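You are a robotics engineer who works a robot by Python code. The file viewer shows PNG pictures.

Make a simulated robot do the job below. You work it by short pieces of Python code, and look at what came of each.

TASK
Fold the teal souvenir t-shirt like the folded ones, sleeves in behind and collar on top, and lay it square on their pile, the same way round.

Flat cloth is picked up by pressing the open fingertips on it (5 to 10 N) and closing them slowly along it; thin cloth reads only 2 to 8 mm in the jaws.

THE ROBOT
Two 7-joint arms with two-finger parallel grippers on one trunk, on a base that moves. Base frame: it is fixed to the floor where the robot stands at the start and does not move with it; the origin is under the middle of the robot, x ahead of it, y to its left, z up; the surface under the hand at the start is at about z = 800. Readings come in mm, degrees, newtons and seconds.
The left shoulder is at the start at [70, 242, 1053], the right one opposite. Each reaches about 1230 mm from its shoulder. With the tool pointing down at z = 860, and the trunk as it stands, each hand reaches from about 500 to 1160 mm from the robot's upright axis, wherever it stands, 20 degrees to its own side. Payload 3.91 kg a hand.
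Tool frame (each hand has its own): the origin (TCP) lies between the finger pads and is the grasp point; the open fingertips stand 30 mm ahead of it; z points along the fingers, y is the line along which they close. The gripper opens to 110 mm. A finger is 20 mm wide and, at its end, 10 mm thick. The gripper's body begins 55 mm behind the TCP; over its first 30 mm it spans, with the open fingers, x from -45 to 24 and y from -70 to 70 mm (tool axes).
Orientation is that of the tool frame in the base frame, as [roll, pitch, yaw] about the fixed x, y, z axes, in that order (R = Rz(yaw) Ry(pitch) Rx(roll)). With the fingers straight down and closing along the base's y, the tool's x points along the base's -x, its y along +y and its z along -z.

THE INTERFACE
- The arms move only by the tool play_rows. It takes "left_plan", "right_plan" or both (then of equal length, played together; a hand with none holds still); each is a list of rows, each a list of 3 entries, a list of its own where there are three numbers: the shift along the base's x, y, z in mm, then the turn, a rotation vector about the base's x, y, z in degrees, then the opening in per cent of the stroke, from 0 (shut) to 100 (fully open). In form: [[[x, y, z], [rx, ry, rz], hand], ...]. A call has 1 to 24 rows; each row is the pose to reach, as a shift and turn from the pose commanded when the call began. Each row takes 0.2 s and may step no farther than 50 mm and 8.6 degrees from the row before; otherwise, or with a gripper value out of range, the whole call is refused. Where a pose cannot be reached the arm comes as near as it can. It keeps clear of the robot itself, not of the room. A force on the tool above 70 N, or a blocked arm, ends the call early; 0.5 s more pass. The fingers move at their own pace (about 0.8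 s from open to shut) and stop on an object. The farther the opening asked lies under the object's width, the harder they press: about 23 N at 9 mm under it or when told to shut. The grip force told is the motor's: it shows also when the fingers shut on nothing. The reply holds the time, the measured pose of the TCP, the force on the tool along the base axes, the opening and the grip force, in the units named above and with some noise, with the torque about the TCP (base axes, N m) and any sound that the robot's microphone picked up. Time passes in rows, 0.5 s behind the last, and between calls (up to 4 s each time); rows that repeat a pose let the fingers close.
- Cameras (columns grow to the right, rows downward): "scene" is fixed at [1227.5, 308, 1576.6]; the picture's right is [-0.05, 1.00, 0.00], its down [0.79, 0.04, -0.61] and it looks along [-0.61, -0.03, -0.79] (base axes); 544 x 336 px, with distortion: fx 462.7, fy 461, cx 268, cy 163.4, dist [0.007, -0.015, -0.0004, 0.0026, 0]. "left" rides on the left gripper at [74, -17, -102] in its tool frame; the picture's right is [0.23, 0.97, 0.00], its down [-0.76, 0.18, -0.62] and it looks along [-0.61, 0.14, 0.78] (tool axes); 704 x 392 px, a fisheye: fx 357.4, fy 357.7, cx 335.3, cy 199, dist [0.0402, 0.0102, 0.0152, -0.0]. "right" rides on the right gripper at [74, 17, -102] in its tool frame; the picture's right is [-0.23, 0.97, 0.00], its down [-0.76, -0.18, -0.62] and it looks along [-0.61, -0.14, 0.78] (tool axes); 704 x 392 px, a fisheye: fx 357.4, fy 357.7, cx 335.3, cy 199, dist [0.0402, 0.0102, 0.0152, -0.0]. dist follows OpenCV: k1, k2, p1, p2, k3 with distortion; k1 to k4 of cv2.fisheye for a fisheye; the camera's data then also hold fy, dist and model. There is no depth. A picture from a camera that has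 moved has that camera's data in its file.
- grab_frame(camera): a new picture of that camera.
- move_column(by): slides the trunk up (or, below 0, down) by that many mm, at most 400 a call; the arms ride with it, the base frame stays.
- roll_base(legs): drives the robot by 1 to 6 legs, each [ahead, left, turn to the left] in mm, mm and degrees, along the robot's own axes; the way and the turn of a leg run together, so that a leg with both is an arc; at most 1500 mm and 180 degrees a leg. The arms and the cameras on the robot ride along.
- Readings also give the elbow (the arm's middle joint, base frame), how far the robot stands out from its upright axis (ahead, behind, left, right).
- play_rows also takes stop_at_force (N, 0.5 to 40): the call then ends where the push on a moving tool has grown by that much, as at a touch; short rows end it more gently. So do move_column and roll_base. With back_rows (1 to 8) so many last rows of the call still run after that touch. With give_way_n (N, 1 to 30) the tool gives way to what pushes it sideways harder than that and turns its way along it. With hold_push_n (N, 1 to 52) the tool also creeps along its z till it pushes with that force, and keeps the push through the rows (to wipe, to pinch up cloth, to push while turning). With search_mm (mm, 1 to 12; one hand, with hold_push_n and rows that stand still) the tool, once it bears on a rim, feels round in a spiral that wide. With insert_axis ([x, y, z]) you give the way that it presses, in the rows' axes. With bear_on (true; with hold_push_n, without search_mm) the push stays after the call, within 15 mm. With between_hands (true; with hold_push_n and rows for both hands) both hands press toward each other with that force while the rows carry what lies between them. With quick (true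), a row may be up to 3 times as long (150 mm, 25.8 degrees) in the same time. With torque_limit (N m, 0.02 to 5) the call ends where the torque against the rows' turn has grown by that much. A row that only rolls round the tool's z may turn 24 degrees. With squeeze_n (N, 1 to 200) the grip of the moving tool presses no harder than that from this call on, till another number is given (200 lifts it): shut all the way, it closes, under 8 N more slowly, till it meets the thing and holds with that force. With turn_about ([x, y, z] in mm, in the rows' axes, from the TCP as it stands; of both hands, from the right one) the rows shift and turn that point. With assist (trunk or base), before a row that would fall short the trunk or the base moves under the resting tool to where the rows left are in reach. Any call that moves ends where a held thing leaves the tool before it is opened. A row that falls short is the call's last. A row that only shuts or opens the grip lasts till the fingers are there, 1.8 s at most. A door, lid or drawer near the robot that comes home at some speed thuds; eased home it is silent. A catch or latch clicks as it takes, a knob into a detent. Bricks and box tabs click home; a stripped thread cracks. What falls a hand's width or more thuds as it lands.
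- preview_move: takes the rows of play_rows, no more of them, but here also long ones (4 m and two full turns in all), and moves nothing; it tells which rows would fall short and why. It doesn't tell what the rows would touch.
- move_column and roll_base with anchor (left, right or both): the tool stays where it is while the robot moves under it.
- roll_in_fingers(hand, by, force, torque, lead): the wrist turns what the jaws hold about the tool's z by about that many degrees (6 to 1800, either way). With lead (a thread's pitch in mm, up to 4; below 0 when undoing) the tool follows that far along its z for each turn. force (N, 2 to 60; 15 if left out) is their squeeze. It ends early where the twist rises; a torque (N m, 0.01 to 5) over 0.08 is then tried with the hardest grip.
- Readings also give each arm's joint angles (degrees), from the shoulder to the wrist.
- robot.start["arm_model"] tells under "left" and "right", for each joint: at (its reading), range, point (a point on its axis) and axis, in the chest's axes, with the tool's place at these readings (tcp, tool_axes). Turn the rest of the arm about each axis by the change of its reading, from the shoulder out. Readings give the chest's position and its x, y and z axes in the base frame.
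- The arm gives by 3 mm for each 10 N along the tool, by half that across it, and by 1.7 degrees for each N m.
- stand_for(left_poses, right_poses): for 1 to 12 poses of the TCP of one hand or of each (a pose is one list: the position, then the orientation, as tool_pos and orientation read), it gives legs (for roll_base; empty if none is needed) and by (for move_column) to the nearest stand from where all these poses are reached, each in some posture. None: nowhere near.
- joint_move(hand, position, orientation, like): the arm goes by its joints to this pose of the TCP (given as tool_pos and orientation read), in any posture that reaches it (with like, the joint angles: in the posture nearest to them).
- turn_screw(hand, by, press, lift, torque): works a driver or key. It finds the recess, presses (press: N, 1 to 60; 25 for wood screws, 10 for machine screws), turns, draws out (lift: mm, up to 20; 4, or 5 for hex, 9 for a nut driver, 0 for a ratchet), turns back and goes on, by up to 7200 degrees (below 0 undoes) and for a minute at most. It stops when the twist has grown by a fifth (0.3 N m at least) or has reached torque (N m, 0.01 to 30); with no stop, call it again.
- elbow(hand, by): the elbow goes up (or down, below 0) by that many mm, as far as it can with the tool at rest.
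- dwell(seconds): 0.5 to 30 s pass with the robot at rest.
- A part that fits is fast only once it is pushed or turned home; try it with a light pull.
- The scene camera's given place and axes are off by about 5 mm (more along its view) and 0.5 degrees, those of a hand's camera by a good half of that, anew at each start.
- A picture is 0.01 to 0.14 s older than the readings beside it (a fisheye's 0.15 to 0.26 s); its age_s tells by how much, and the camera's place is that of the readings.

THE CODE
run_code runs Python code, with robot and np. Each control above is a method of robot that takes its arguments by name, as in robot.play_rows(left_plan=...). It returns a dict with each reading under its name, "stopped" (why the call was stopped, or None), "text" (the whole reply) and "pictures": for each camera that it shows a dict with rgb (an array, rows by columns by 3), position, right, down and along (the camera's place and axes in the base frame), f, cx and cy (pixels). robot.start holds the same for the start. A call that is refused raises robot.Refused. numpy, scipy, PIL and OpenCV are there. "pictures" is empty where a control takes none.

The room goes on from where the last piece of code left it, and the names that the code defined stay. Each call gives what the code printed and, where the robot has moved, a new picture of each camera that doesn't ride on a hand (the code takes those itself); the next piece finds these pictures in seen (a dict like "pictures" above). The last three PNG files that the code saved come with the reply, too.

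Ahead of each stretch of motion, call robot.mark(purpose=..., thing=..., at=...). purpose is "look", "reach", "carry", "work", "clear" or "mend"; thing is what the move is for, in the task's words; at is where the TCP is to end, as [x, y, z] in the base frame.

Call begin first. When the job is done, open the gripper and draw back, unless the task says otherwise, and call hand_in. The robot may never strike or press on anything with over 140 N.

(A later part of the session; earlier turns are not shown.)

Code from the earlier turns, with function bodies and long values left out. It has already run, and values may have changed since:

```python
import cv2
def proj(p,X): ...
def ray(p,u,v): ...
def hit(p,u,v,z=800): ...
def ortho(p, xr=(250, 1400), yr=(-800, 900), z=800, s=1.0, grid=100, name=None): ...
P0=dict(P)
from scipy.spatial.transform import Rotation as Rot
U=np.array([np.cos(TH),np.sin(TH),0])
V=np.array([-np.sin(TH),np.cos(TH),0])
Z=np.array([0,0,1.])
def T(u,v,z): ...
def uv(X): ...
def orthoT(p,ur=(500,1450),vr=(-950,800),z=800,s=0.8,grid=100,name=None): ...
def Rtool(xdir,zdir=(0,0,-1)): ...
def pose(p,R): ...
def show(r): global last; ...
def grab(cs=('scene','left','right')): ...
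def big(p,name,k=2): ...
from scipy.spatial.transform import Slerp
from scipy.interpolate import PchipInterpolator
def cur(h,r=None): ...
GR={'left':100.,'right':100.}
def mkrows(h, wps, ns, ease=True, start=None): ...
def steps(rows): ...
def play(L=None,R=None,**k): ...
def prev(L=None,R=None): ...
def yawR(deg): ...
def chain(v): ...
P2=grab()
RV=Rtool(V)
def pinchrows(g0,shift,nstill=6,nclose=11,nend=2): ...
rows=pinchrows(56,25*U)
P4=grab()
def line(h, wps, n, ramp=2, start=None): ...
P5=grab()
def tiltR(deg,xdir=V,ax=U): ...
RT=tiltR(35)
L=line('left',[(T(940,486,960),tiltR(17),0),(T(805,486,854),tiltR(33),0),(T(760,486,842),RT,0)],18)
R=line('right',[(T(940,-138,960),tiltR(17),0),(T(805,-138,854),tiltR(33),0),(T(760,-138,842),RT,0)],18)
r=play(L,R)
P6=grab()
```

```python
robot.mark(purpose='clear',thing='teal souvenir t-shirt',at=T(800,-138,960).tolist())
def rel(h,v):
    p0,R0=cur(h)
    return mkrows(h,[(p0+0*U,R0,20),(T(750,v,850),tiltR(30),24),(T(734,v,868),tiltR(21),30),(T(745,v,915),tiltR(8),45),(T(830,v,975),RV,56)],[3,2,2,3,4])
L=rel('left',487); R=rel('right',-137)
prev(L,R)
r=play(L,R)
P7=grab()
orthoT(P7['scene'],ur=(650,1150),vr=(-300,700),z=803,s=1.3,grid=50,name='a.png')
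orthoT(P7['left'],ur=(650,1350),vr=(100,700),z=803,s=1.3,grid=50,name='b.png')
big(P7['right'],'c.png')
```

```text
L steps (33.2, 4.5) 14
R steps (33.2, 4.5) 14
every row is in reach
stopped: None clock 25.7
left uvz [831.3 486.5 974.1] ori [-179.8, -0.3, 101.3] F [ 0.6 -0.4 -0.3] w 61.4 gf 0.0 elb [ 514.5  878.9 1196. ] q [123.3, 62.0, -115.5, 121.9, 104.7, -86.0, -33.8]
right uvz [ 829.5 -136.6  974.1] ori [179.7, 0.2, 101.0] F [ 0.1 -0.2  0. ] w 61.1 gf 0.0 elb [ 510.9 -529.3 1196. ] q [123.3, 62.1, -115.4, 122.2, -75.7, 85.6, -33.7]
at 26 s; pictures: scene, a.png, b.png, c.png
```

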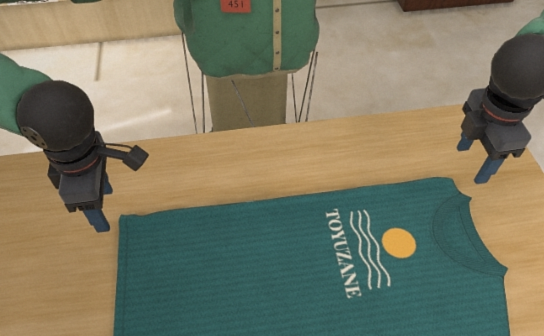

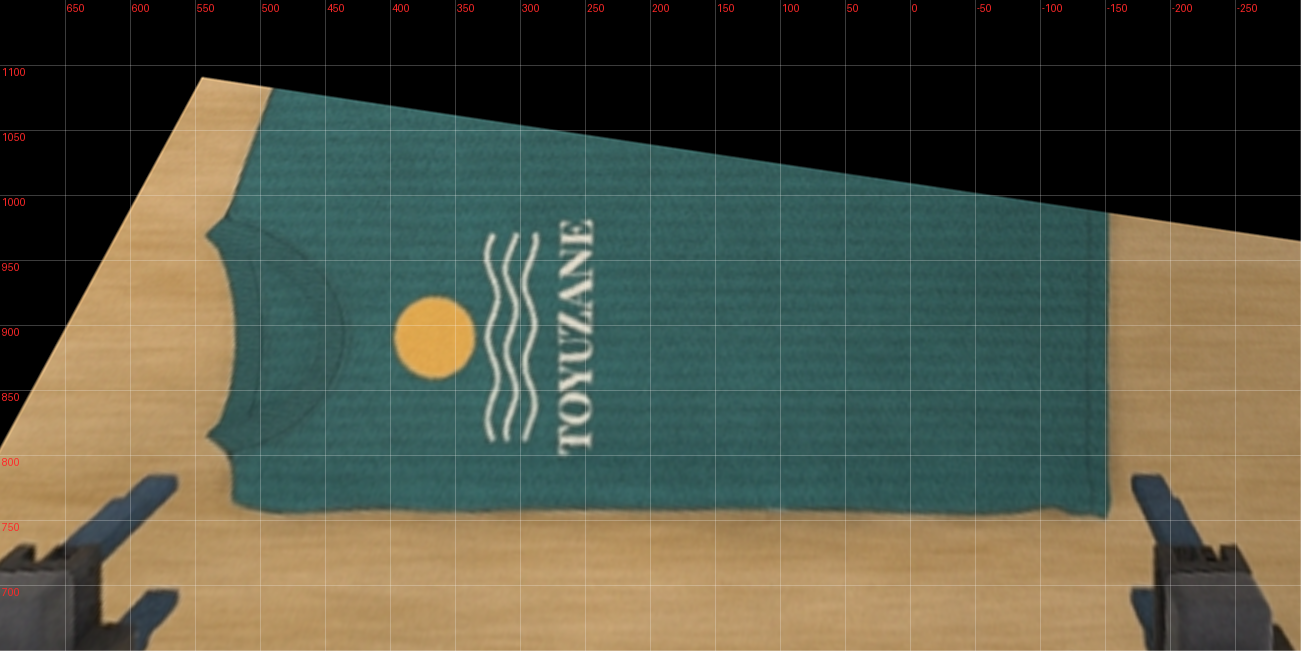

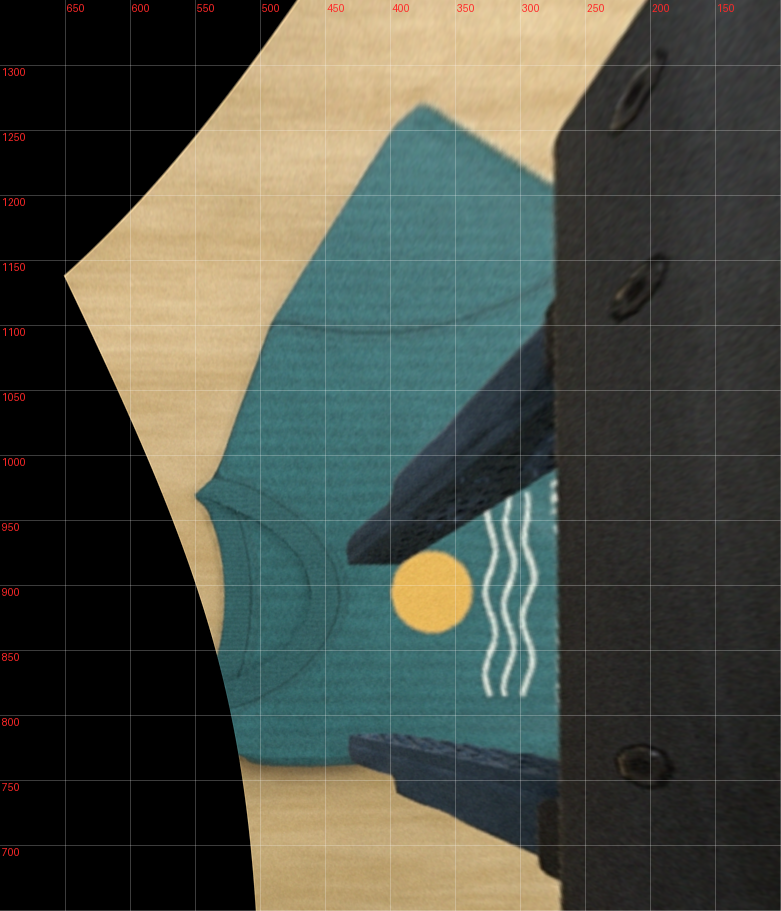

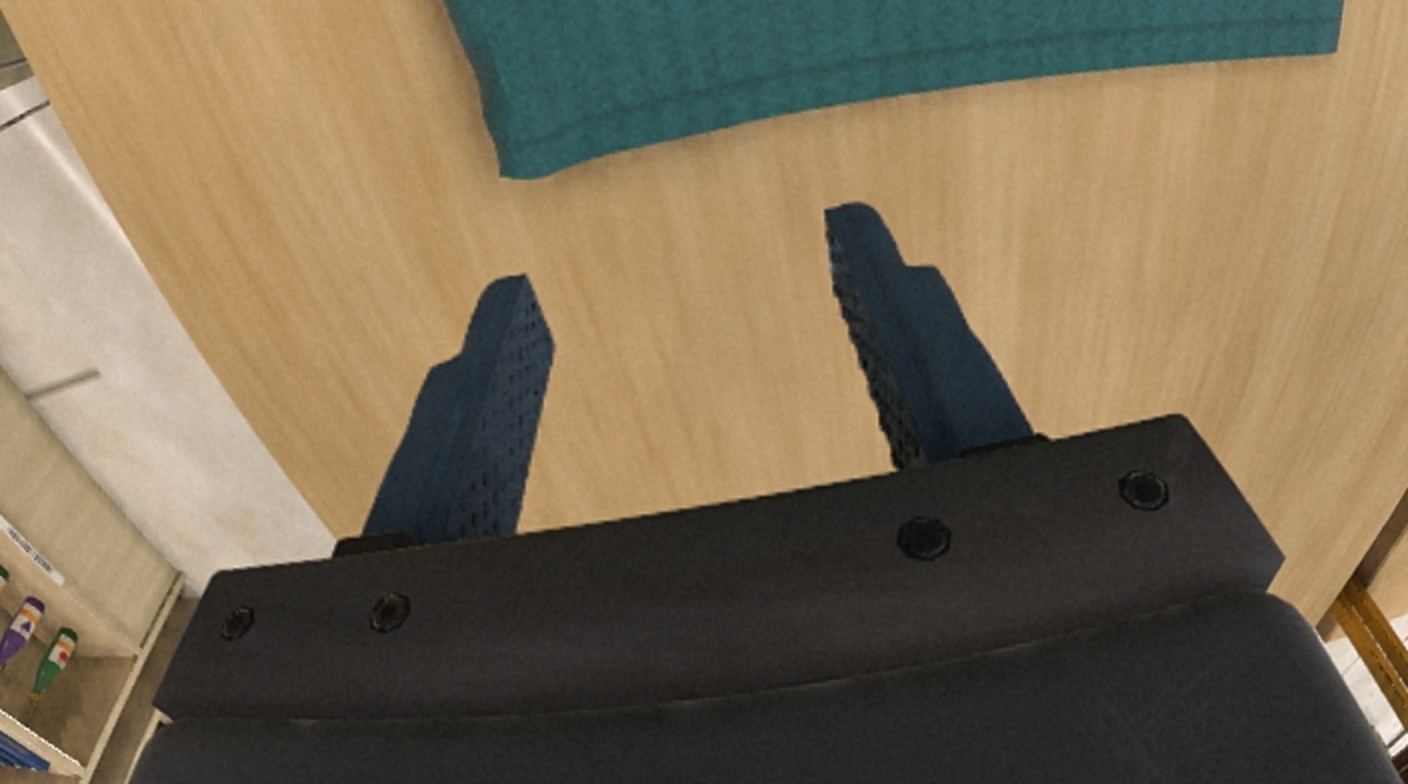

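```python
robot.mark(purpose='reach',thing='teal souvenir t-shirt',at=T(1034,-133,832).tolist())
L=line('left',[(T(985,486,925),RV,56),(T(1031,486,868),RV,56),(T(1034,486,841),RV,56)],10)
R=line('right',[(T(985,-134,925),RV,56),(T(1031,-133,868),RV,56),(T(1034,-133,841),RV,56)],10)
prev(L,R)
r=play(L,R)
P8=grab()
orthoT(P8['left'],ur=(850,1250),vr=(350,600),z=804,s=2,grid=50,name='a.png')
orthoT(P8['right'],ur=(850,1250),vr=(-260,-10),z=804,s=2,grid=50,name='b.png')
```

```text
L steps (34.8, 0.1) 10
R steps (35.0, 0.1) 10
every row is in reach
stopped: None clock 28.9
left uvz [1032.7  486.7  841.9] ori [-180.0, -0.1, 101.3] F [ 0.5 -0.1 -0.4] w 61.4 gf 0.0 elb [ 644.1  791.9 1162. ] q [108.7, 47.3, -118.1, 95.1, 101.2, -74.7, -46.4]
right uvz [1032.9 -132.8  842.8] ori [-179.9, -0.4, 101.6] F [ 0.2 -0.1 -0.2] w 61.1 gf 0.0 elb [ 644.7 -440.6 1159. ] q [108.0, 47.0, -117.1, 94.8, -78.6, 75.0, -47.0]
at 29 s; pictures: scene, a.png, b.png
```

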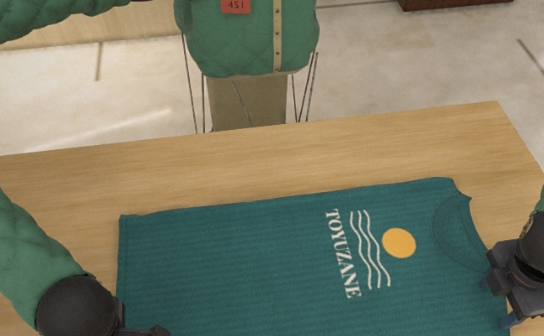

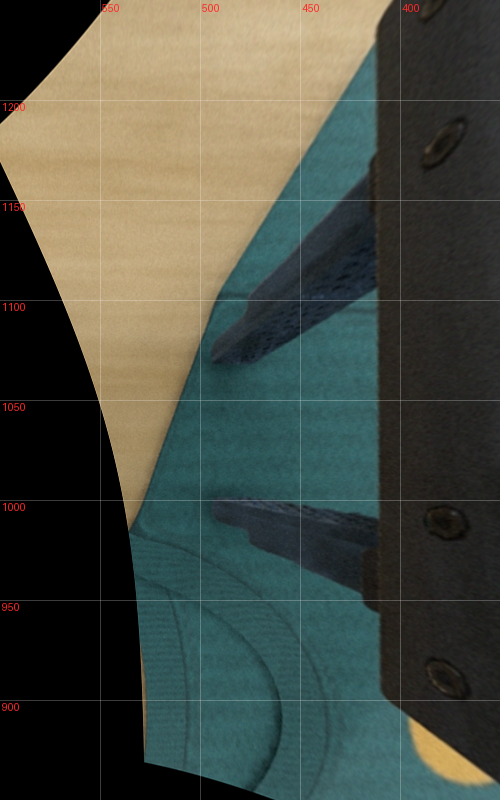

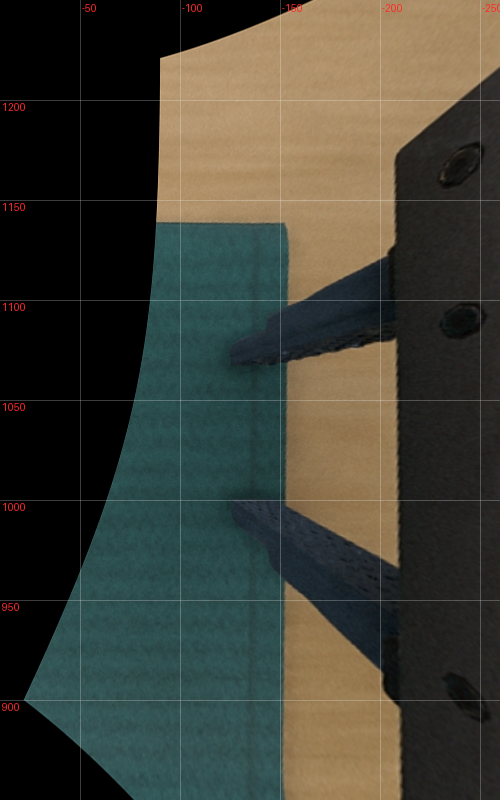

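```python
robot.mark(purpose='reach',thing='teal souvenir t-shirt',at=T(1008,-133,832).tolist())
rows=pinchrows(56,-26*U,nstill=5,nclose=11,nend=3)
r=play(rows,rows,hold_push_n=7)
P9=grab()
big(P9['left'],'a.png'); big(P9['right'],'b.png')
```

```text
stopped: None clock 32.8
left uvz [1007.6  486.2  832. ] ori [179.7, 0.2, 100.9] F [ 2.6 -0.8  7.1] w 4.3 gf 21.4 elb [ 632.5  805.5 1155. ] q [108.2, 49.4, -117.8, 98.9, 99.4, -74.1, -44.7]
right uvz [1007.9 -132.4  833. ] ori [179.8, -0.4, 101.2] F [2.1 0.5 6.8] w 7.1 gf 3.3 elb [ 633.  -453.6 1154. ] q [107.8, 48.9, -117.2, 98.7, -80.5, 74.3, -44.4]
at 33 s; pictures: scene, a.png, b.png
```

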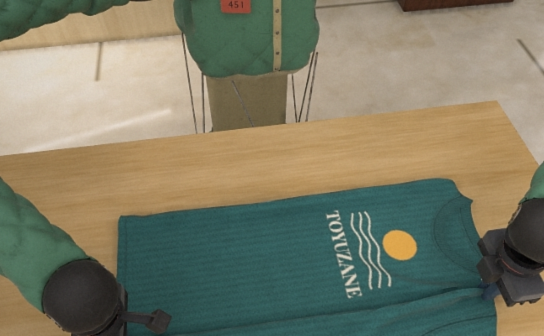

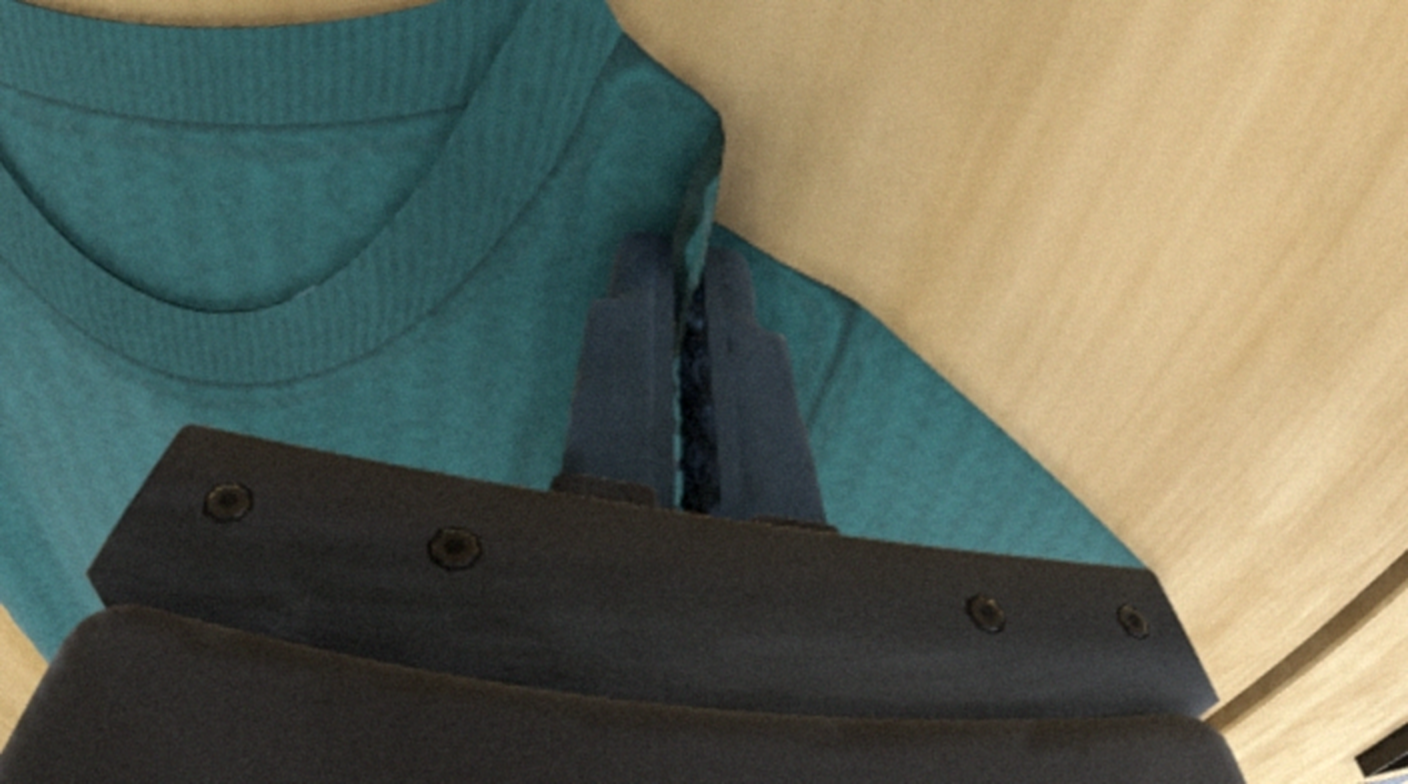

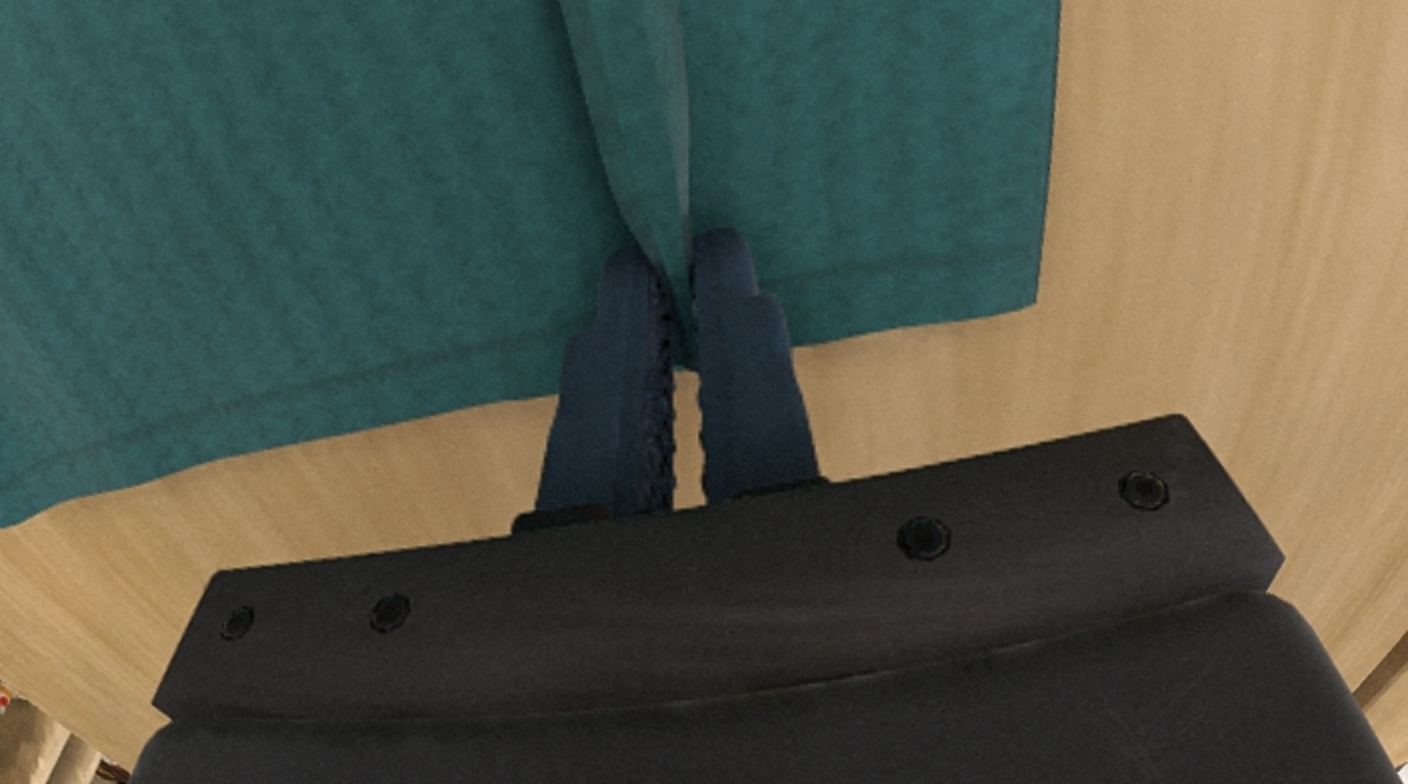

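```python
robot.mark(purpose='work',thing='teal souvenir t-shirt',at=T(797,-135,1064).tolist())
L=line('left',[(T(988,487,868),RV,0),(T(905,489,972),RV,0),(T(797,489,1064),RV,0)],15)
R=line('right',[(T(988,-133,868),RV,0),(T(905,-135,972),RV,0),(T(797,-135,1064),RV,0)],15)
prev(L,R)
r=play(L,R)
P10=grab()
big(P10['left'],'a.png'); big(P10['right'],'b.png'); big(P10['scene'],'c.png')
```

```text
L steps (24.5, 0.2) 15
R steps (24.5, 0.2) 15
every row is in reach
stopped: None clock 36.4
left uvz [ 795.8  489.7 1061.4] ori [-179.6, 0.1, 101.4] F [ 0.2 -1.3 -0.6] w 4.0 gf 21.2 elb [ 486.6  887.4 1213. ] q [129.0, 63.8, -110.9, 122.9, 111.8, -93.3, -33.0]
right uvz [ 797.  -135.4 1060.4] ori [-179.9, 0.1, 101.3] F [ 0.2  0.8 -0.6] w 3.7 gf 23.2 elb [ 489.6 -534.3 1213. ] q [128.1, 63.2, -110.0, 122.9, -68.7, 93.2, -32.9]
at 37 s; pictures: scene, a.png, b.png, c.png
```

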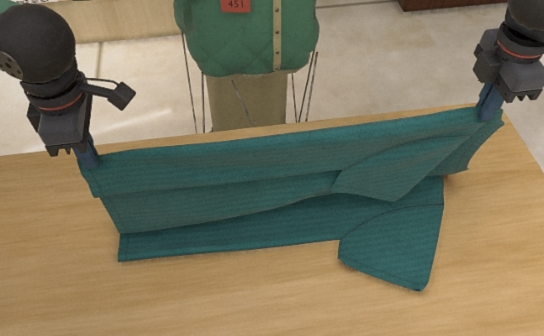

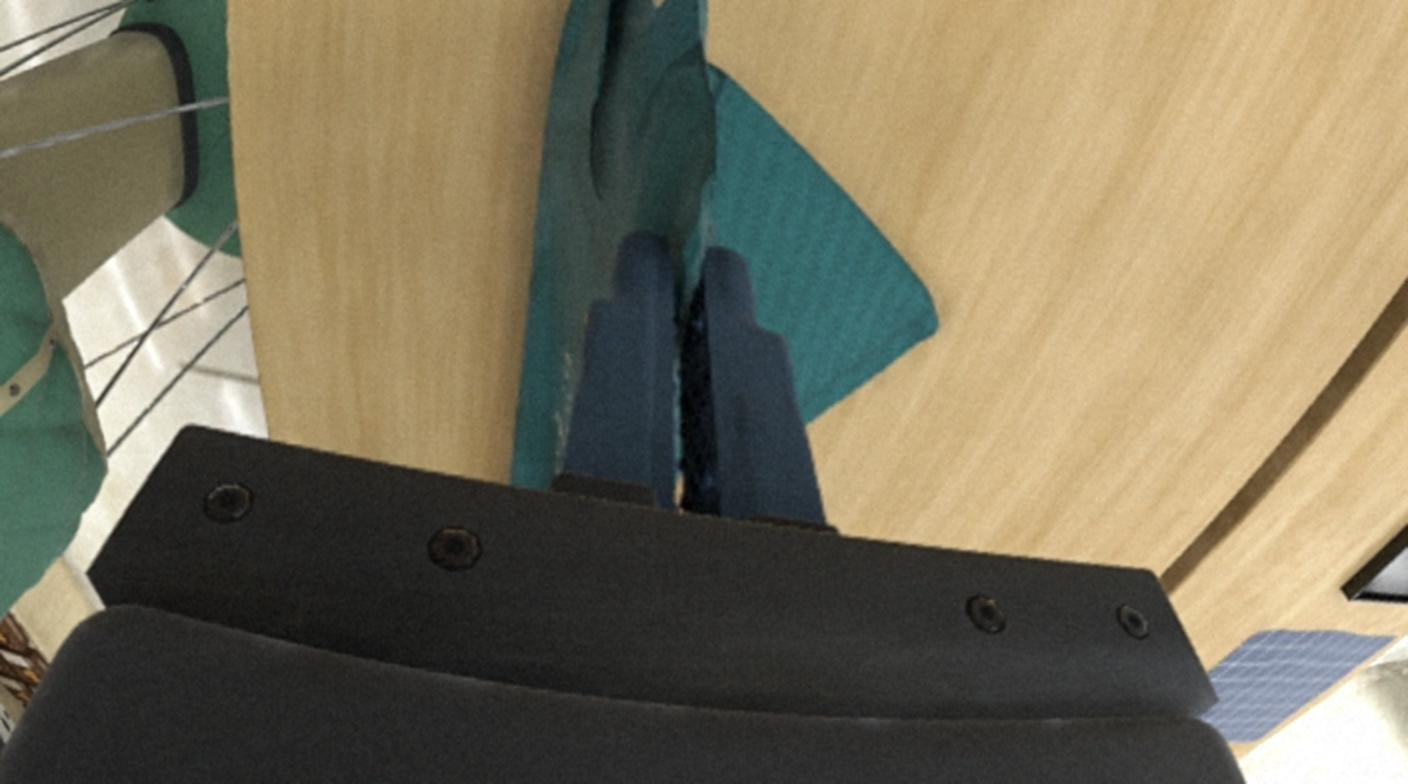

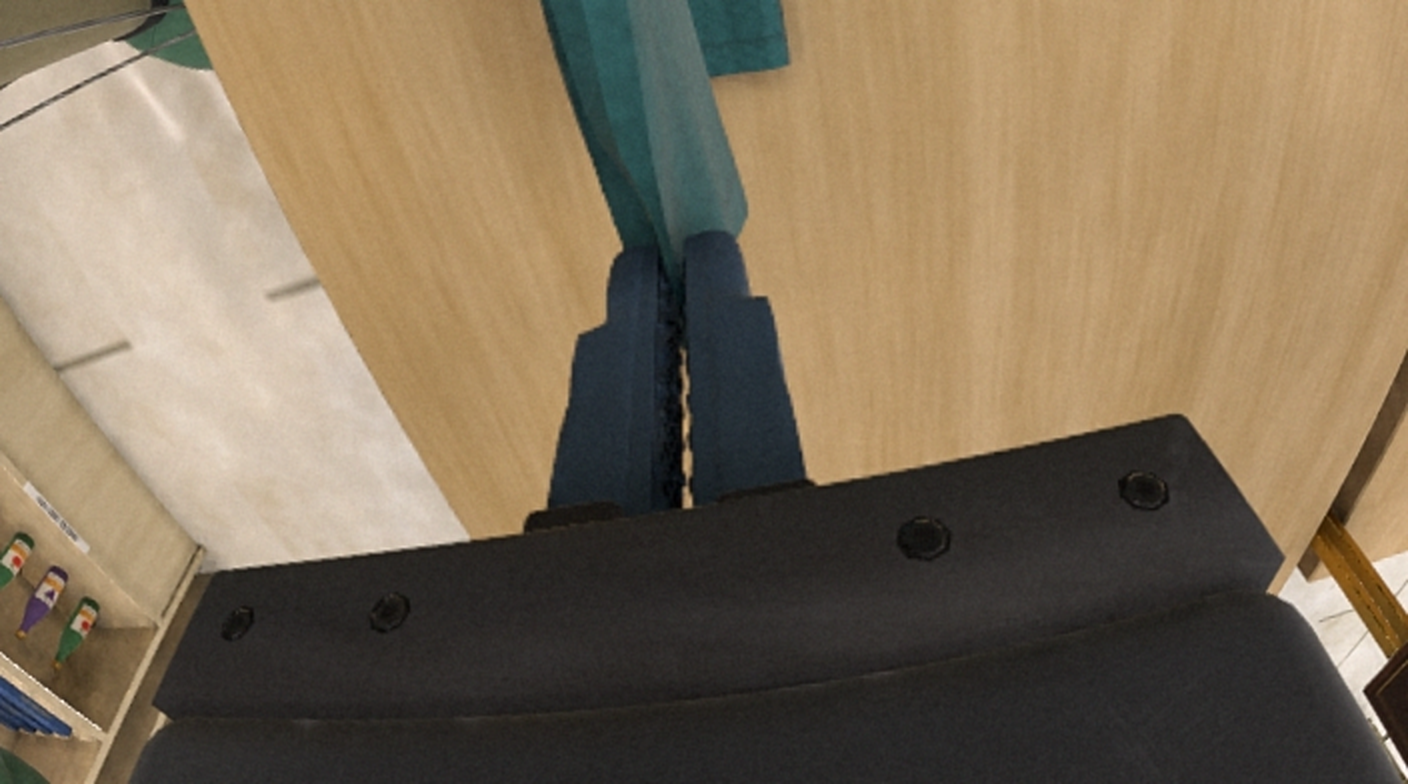

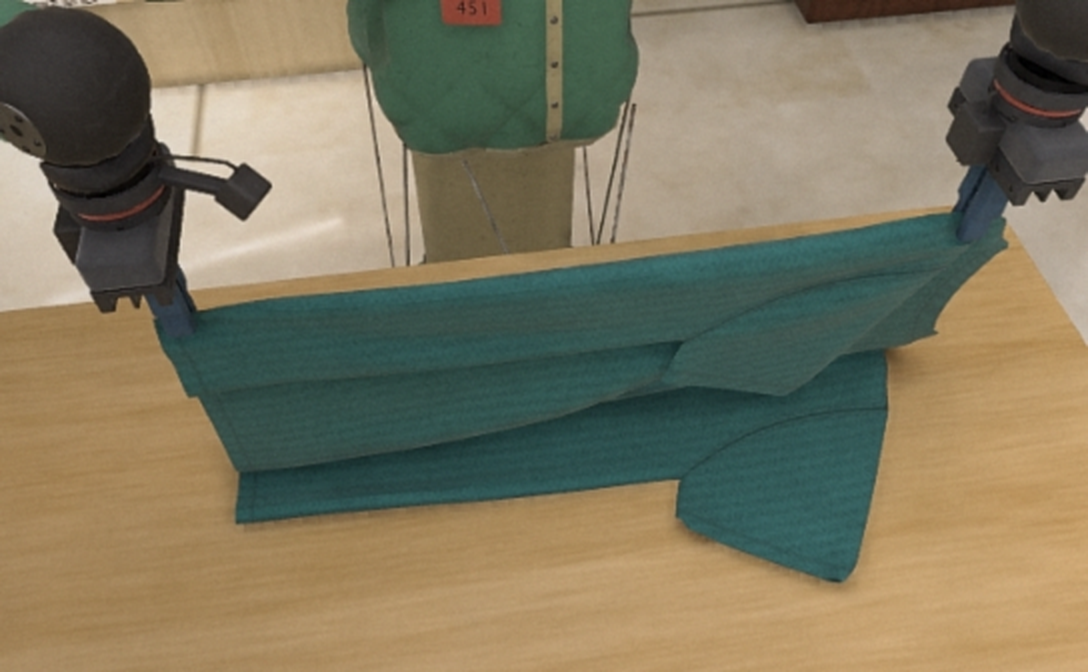

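```python
ps=P10['scene']
for k,(a,b) in {'hemcorner':(236,523),'armpit':(679,479),'tip':(843,582),'slv1':(676,515),'sh':(887,408),'base':(240,470)}.items(): print(k,uv(hit(ps,a/2-.25,b/2-.25,803)))
for z in (805,820,840,860): print('far tip',uv(hit(ps,785/2,395/2,z)))
orthoT(ps,ur=(650,1100),vr=(-300,700),z=803,s=1.3,grid=50,name='a.png')
```

```text
hemcorner [ 852.4 -150.9  803. ]
armpit [868.3 258.6 803. ]
tip [987.9 374.7 803. ]
slv1 [904.  246.8 803. ]
sh [821.6 480.7 803. ]
base [ 797.2 -149.7  803. ]
far tip [793.6 385.7 805. ]
far tip [802.7 379.4 820. ]
far tip [814.9 371.1 840. ]
far tip [827.1 362.7 860. ]
at 37 s; pictures: a.png
```

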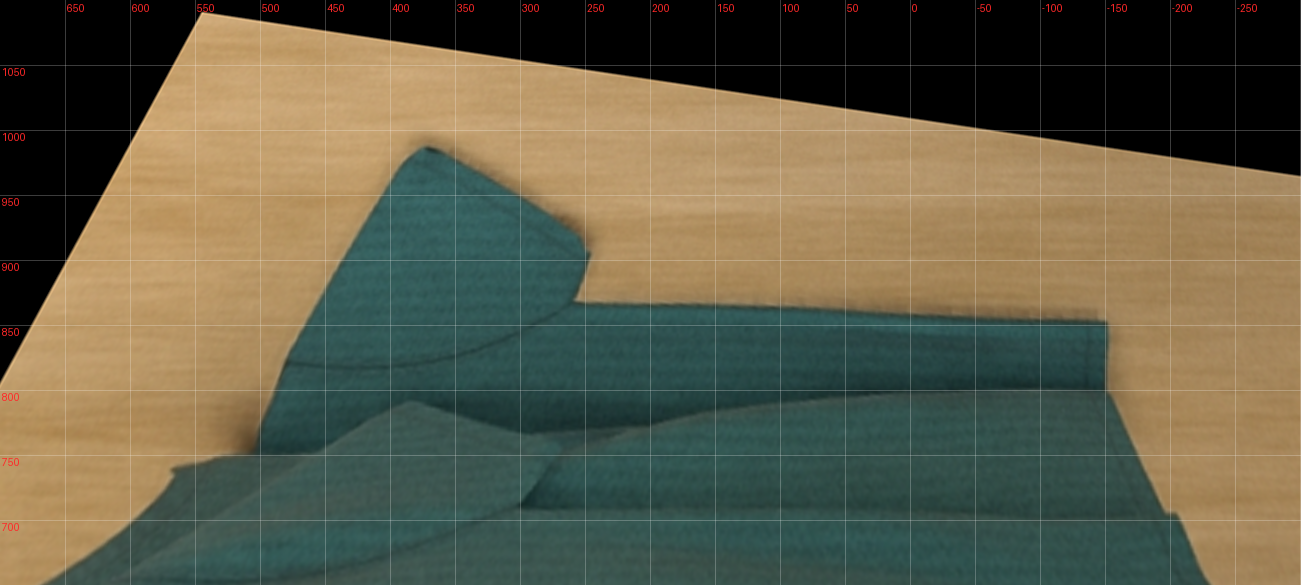

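```python
robot.mark(purpose='work',thing='teal souvenir t-shirt',at=T(1029,-135,842).tolist())
L=line('left',[(T(912,489,957),tiltR(-16),0),(T(1029,489,842),tiltR(-35),0)],16)
R=line('right',[(T(912,-135,957),tiltR(-16),0),(T(1029,-135,842),tiltR(-35),0)],16)
prev(L,R)
r=play(L,R)
P11=grab()
big(P11['left'],'a.png'); big(P11['right'],'b.png'); orthoT(P11['scene'],ur=(650,1100),vr=(-300,700),z=806,s=1.3,grid=50,name='c.png')
```

```text
L steps (22.9, 2.7) 16
R steps (22.8, 2.6) 16
every row is in reach
stopped: None clock 40.5
left uvz [1028.9  488.1  842. ] ori [-145.2, -0.1, 101.3] F [ 0.4 -0.8  0.1] w 4.0 gf 21.4 elb [ 705.4  725.8 1140. ] q [103.6, 38.2, -118.3, 76.7, 124.1, -102.5, -56.9]
right uvz [1028.3 -134.7  842.1] ori [-144.8, -0.1, 101.2] F [-0.5  0.1 -0.8] w 3.7 gf 23.0 elb [ 705.8 -374.2 1136. ] q [102.9, 37.9, -117.2, 76.4, -56.0, 103.1, -56.6]
at 41 s; pictures: scene, a.png, b.png, c.png
```

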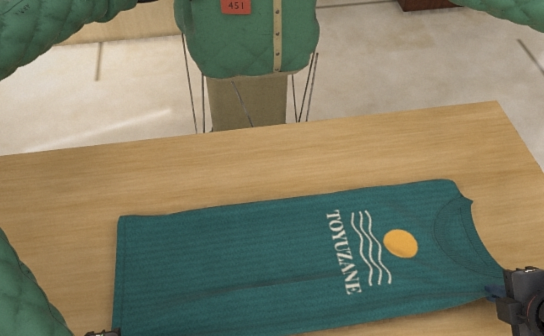

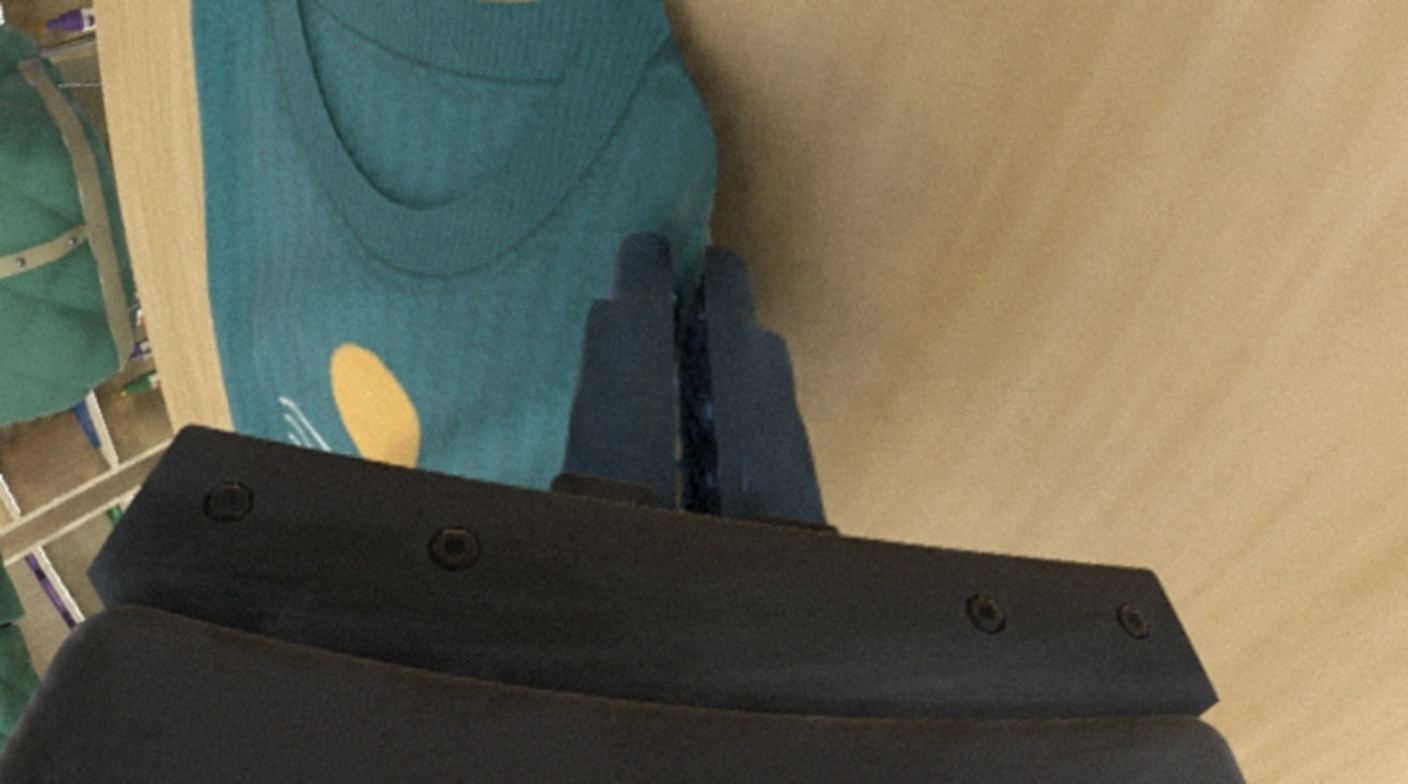

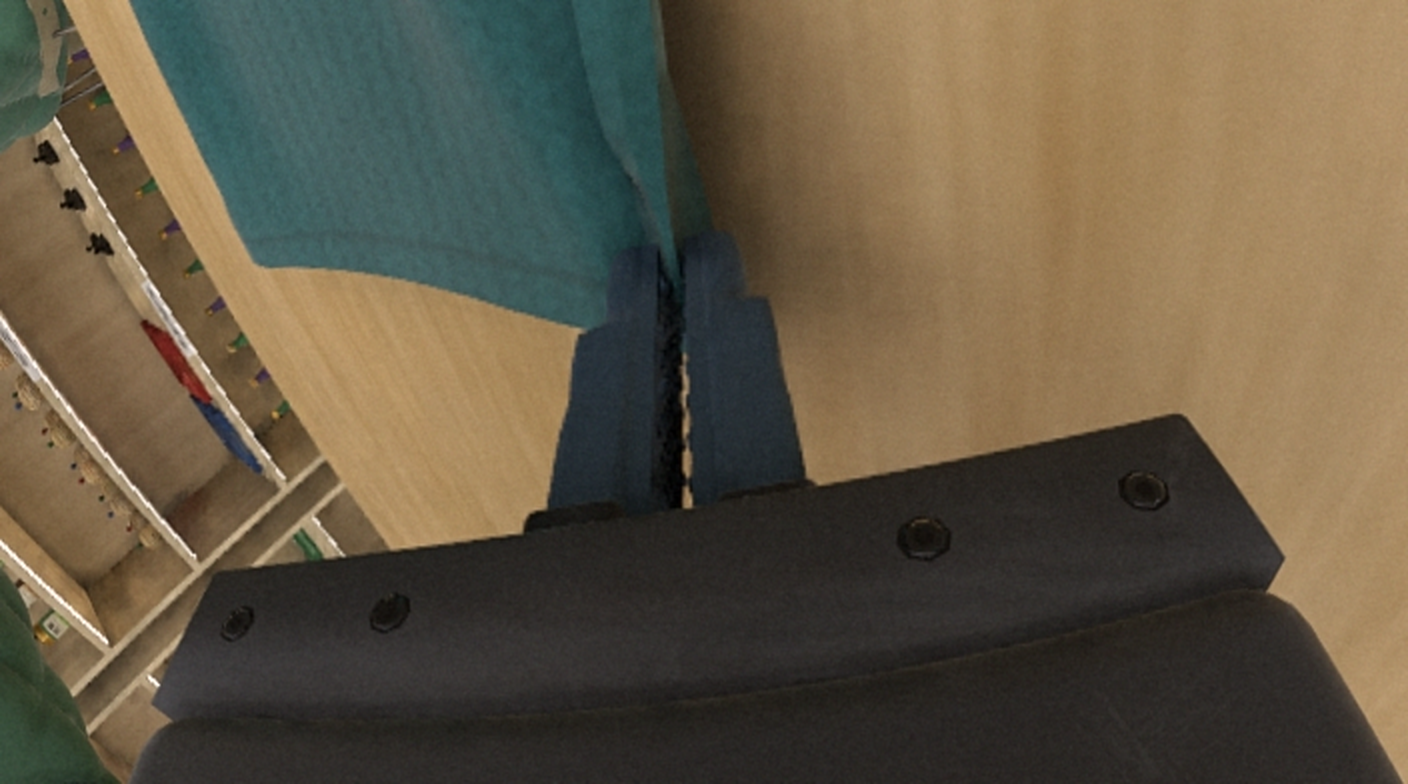

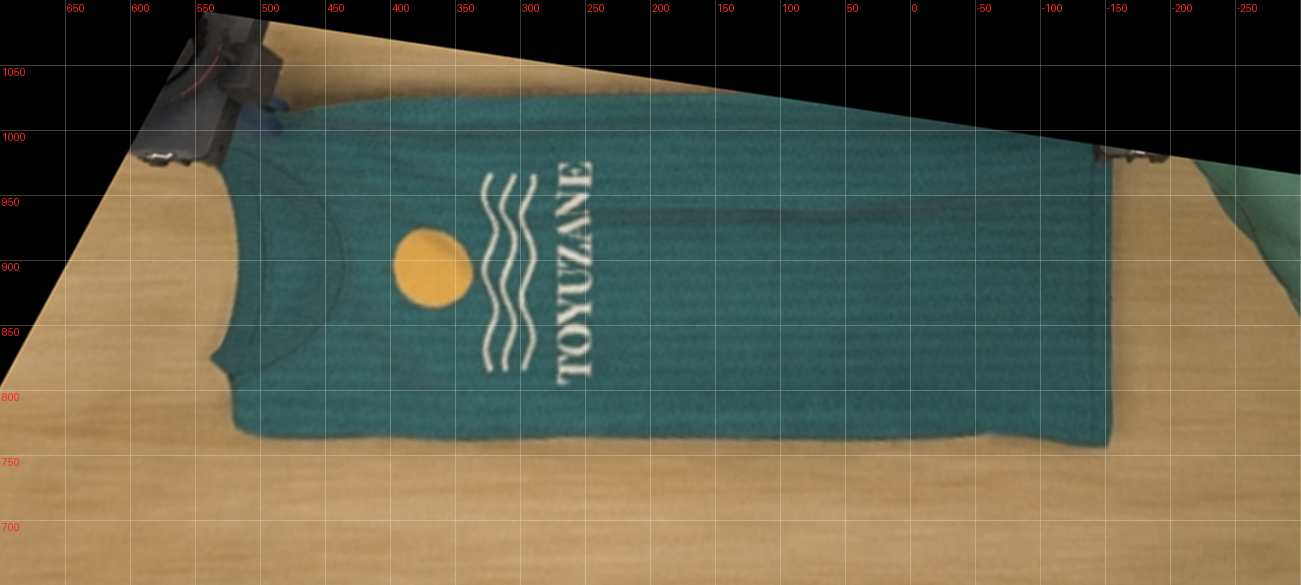

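```python
robot.mark(purpose='clear',thing='teal souvenir t-shirt',at=T(1030,-100,975).tolist())
def rel2(h,v,end):
    p0,R0=cur(h)
    return mkrows(h,[(p0,R0,20),(T(1041,v,850),tiltR(-30),24),(T(1057,v,868),tiltR(-21),30),(T(1050,v,915),tiltR(-8),45),end],[3,2,2,3,4])
L=rel2('left',489,(T(975,470,985),yawR(-70),60)); R=rel2('right',-135,(T(1035,-95,985),yawR(-70),60))
prev(L,R)
r=play(L,R)
P12=grab()
orthoT(P12['scene'],ur=(650,1100),vr=(-300,700),z=806,s=1.3,grid=50,name='a.png')
big(P12['left'],'b.png'); big(P12['right'],'c.png')
```

```text
L steps (33.2, 5.4) 14
R steps (24.0, 5.4) 14
every row is in reach
stopped: None clock 44.7
left uvz [973.9 470.1 986. ] ori [179.9, -0.2, 120.9] F [ 0.2 -0.  -0.1] w 66.7 gf 0.0 elb [ 598.8  810.1 1228. ] q [120.5, 50.0, -116.7, 102.7, 107.5, -83.3, -23.0]
right uvz [1033.8  -95.5  986.5] ori [-180.0, 0.1, 121.2] F [ 0.1 -0.2  0. ] w 66.0 gf 0.1 elb [ 643.3 -422.  1215. ] q [115.0, 44.4, -111.8, 93.5, -73.1, 85.0, -65.2]
at 45 s; pictures: scene, a.png, b.png, c.png
```

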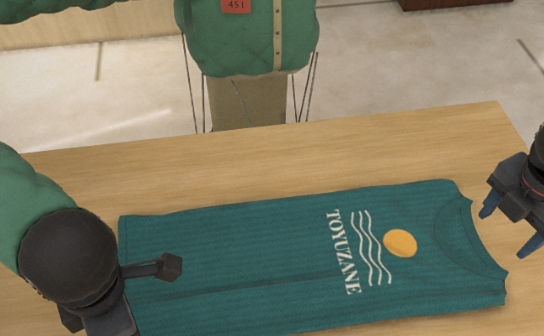

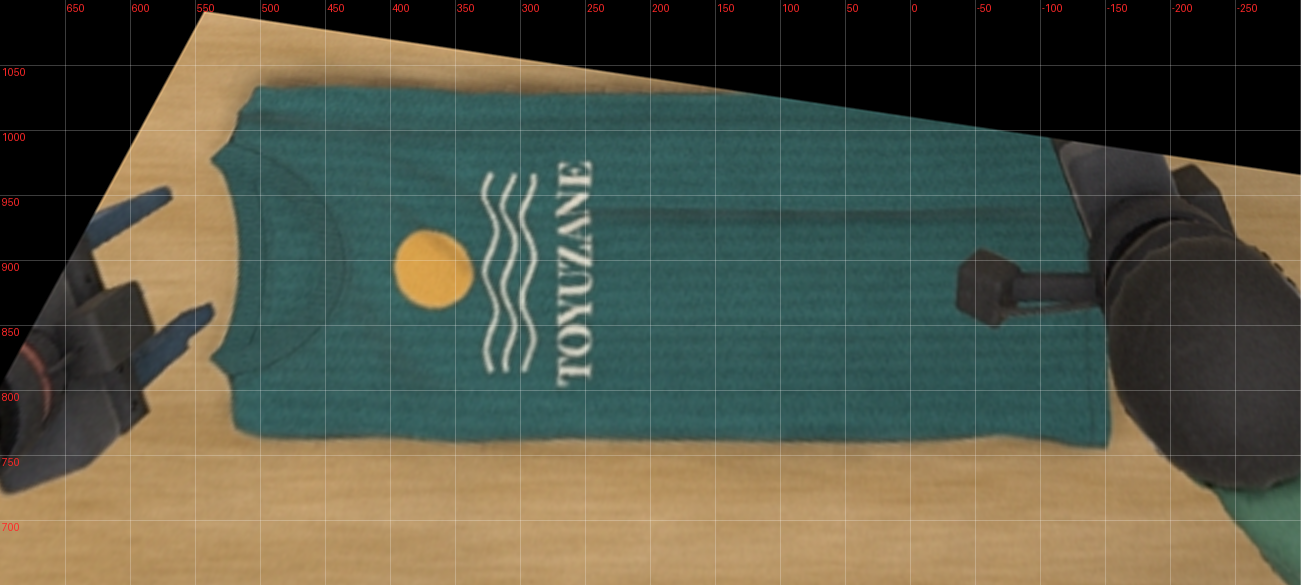

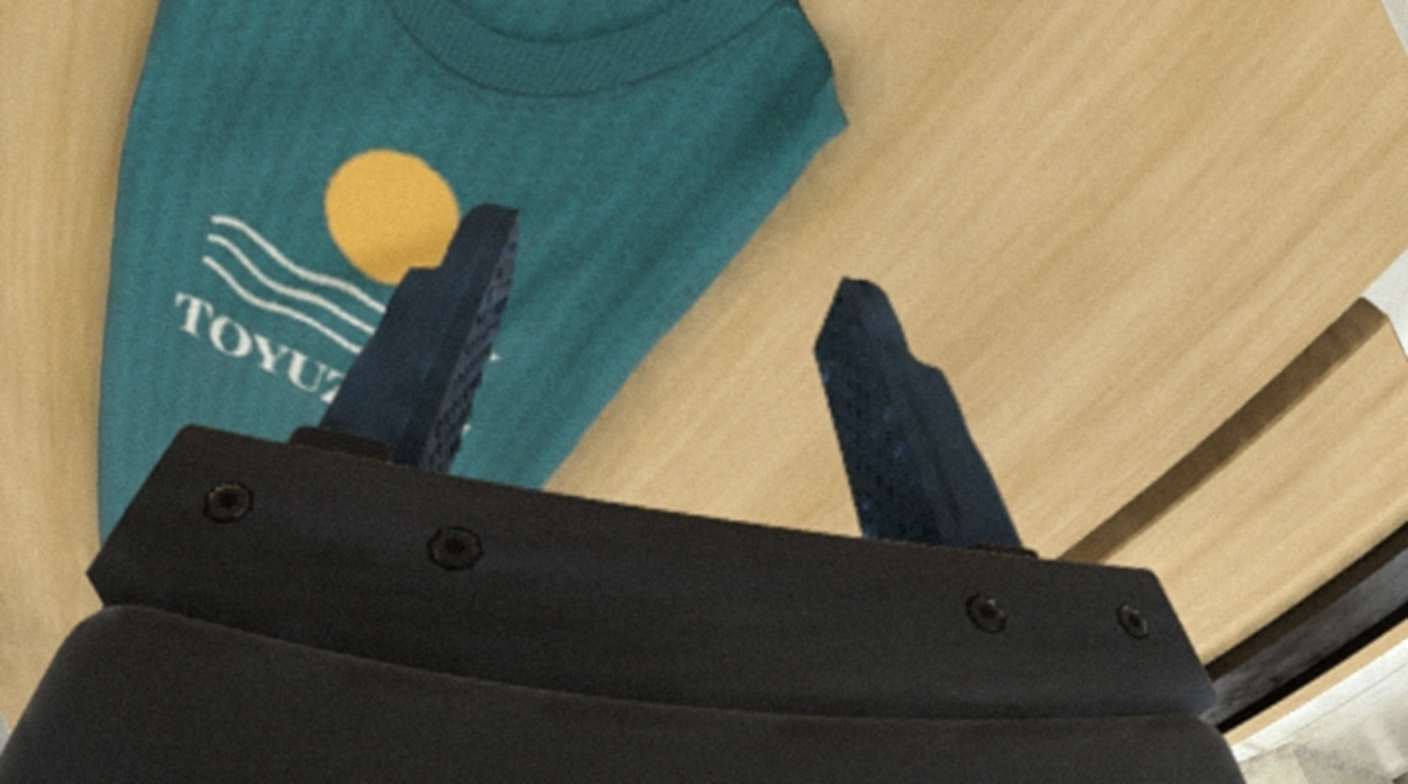

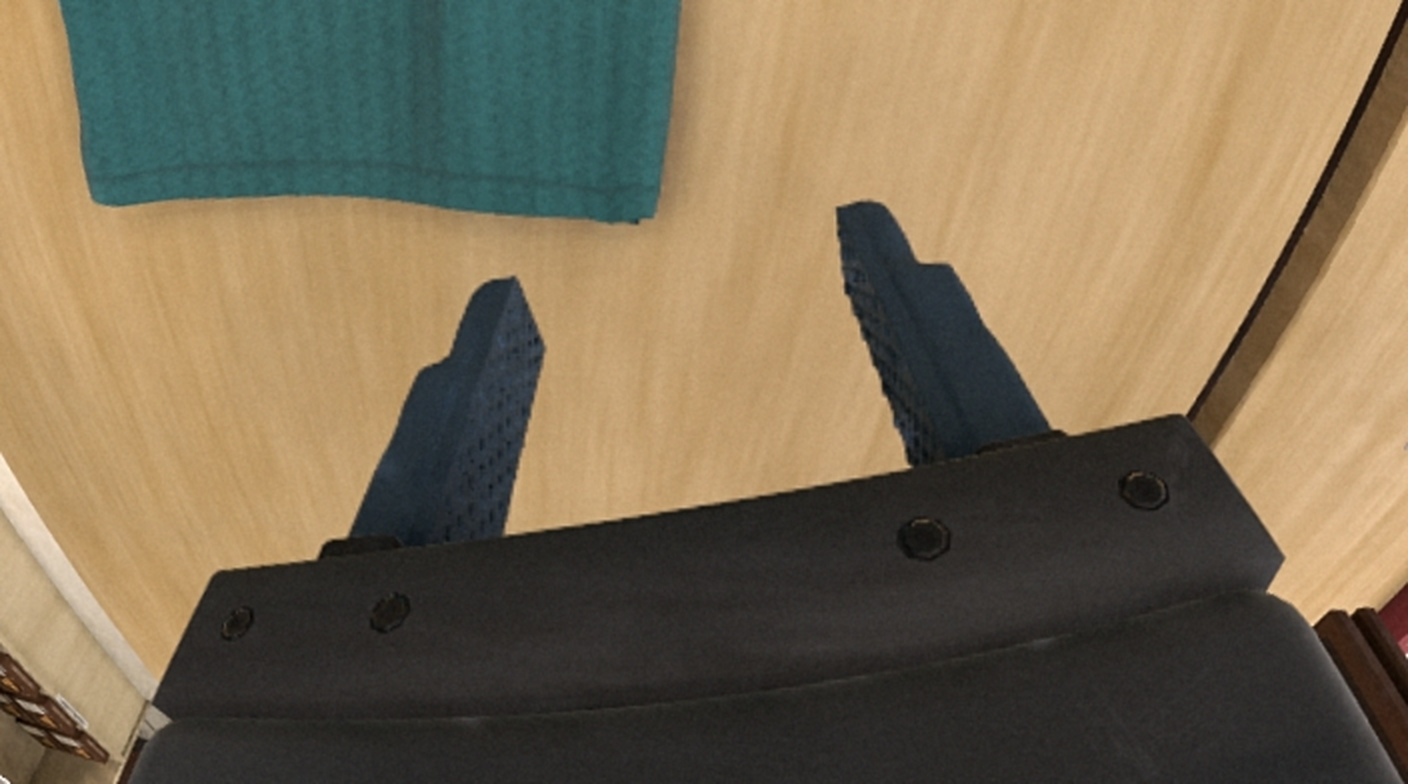

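```python
def tri(*obs):
    A=np.zeros((3,3)); b=np.zeros(3)
    for p,u,v in obs:
        d=ray(p,u,v); M=np.eye(3)-np.outer(d,d); A+=M; b+=M@p['position']
    X=np.linalg.solve(A,b)
    res=[np.linalg.norm(np.cross(X-p['position'],ray(p,u,v))) for p,u,v in obs]
    return uv(X),np.round(res,1)
def sun(p,box=None):
    im=p['rgb'].astype(int); m=((im[...,0]>170)&(im[...,0]-im[...,2]>105)&(im[...,1]>120)).astype('u1')
    n,l,st,ce=cv2.connectedComponentsWithStats(m)
    best=None
    for i in range(1,n):
        x,y,w,h,a=st[i]
        if a<40 or a>20000: continue
        ring=cv2.dilate((l==i).astype('u1'),np.ones((9,9)))>0; ring&=cv2.dilate((l==i).astype('u1'),np.ones((5,5)))==0
        teal=(im[ring][:,1]>im[ring][:,0]).mean()
        if teal>.5 and (best is None or a>best[0]): best=(a,ce[i])
    return best[1] if best else None
print('flat sun',tri((P2['scene'],*sun(P2['scene'])),(P2['left'],*sun(P2['left']))))
print('now sun',tri((P12['scene'],*sun(P12['scene'])),(P12['left'],*sun(P12['left']))))
print('pile text centre',tri((P0['right'],155/2,512/2),(P2['right'],652/2,405/2)))
print('pile near right corner',tri((P0['right'],40/2,485/2),(P2['right'],584/2,459/2)))
print('post foot',uv(hit(P5['right'],1150/2,215/2,800)), 'sign corner',tri((P5['right'],1335/2,233/2),(P2['right'],1405/2,243/2)))
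print('shelf corner on floor',uv(hit(P2['right'],262/2,510/2,0)),uv(hit(P2['right'],265/2,465/2,0)),uv(hit(P2['right'],38/2,287/2,0)))
print('cabinet',uv(hit(P0['scene'],0,50,0)),uv(hit(P0['scene'],100,42,0)))
RU=Rtool(-U)
L=line('left',[(T(812,230,925),yawR(-12),60),(T(791,184,880),RU,60),(T(790,181,850),RU,60)],14)
R=line('right',[(T(1008,135,925),yawR(-12),60),(T(1002,178,880),RU,60),(T(1002,181,850),RU,60)],14)
prev(L,R)
def ch(h,u,v2): return [(T(u,181,850),RU,60),(T(u,209,835),RU,0),(T(u,209,1100),RU,0)]
def rotw(h,sgn,a,z): 
    a_=np.radians(a); return (T(896+sgn*106*np.cos(a_),209-sgn*106*np.sin(a_),z),yawR(-a),0)
for zt in (1100,1250):
    prev(mkrows('left',ch('left',790,0)+[rotw('left',-1,a,zt) for a in (0,30,60,90)],[1]*7),mkrows('right',ch('right',1002,0)+[rotw('right',1,a,zt) for a in (0,30,60,90)],[1]*7))
```

```text
flat sun (array([958.1, 365.5, 799. ]), array([1.4, 1.4]))
now sun (array([895. , 366.7, 808.2]), array([0.5, 0.5]))
pile text centre (array([ 836.7, -688.7,  846.1]), array([0.9, 0.9]))
pile near right corner (array([ 751.8, -812.5,  848.4]), array([1.9, 1.9]))
post foot [1381.5 -289.7  800. ] sign corner (array([1377.8, -260.3,  951.1]), array([34.8, 34.8]))
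shelf corner on floor [-1275.8 -3438.5     0. ] [ -895.9 -2804.7     0. ] [ -896. -1335.     0.]
cabinet [ -924.4 -1058.4     0. ] [-912.6 -531.5    0. ]
L steps (36.3, 6.5) 14
R steps (32.6, 6.4) 14
every row is in reach
L steps (368.6, 70.3) 7
R steps (310.0, 70.0) 7
every row is in reach
L steps (368.6, 70.3) 7
R steps (310.0, 70.0) 7
every row is in reach
at 45 s; pictures: scene
```

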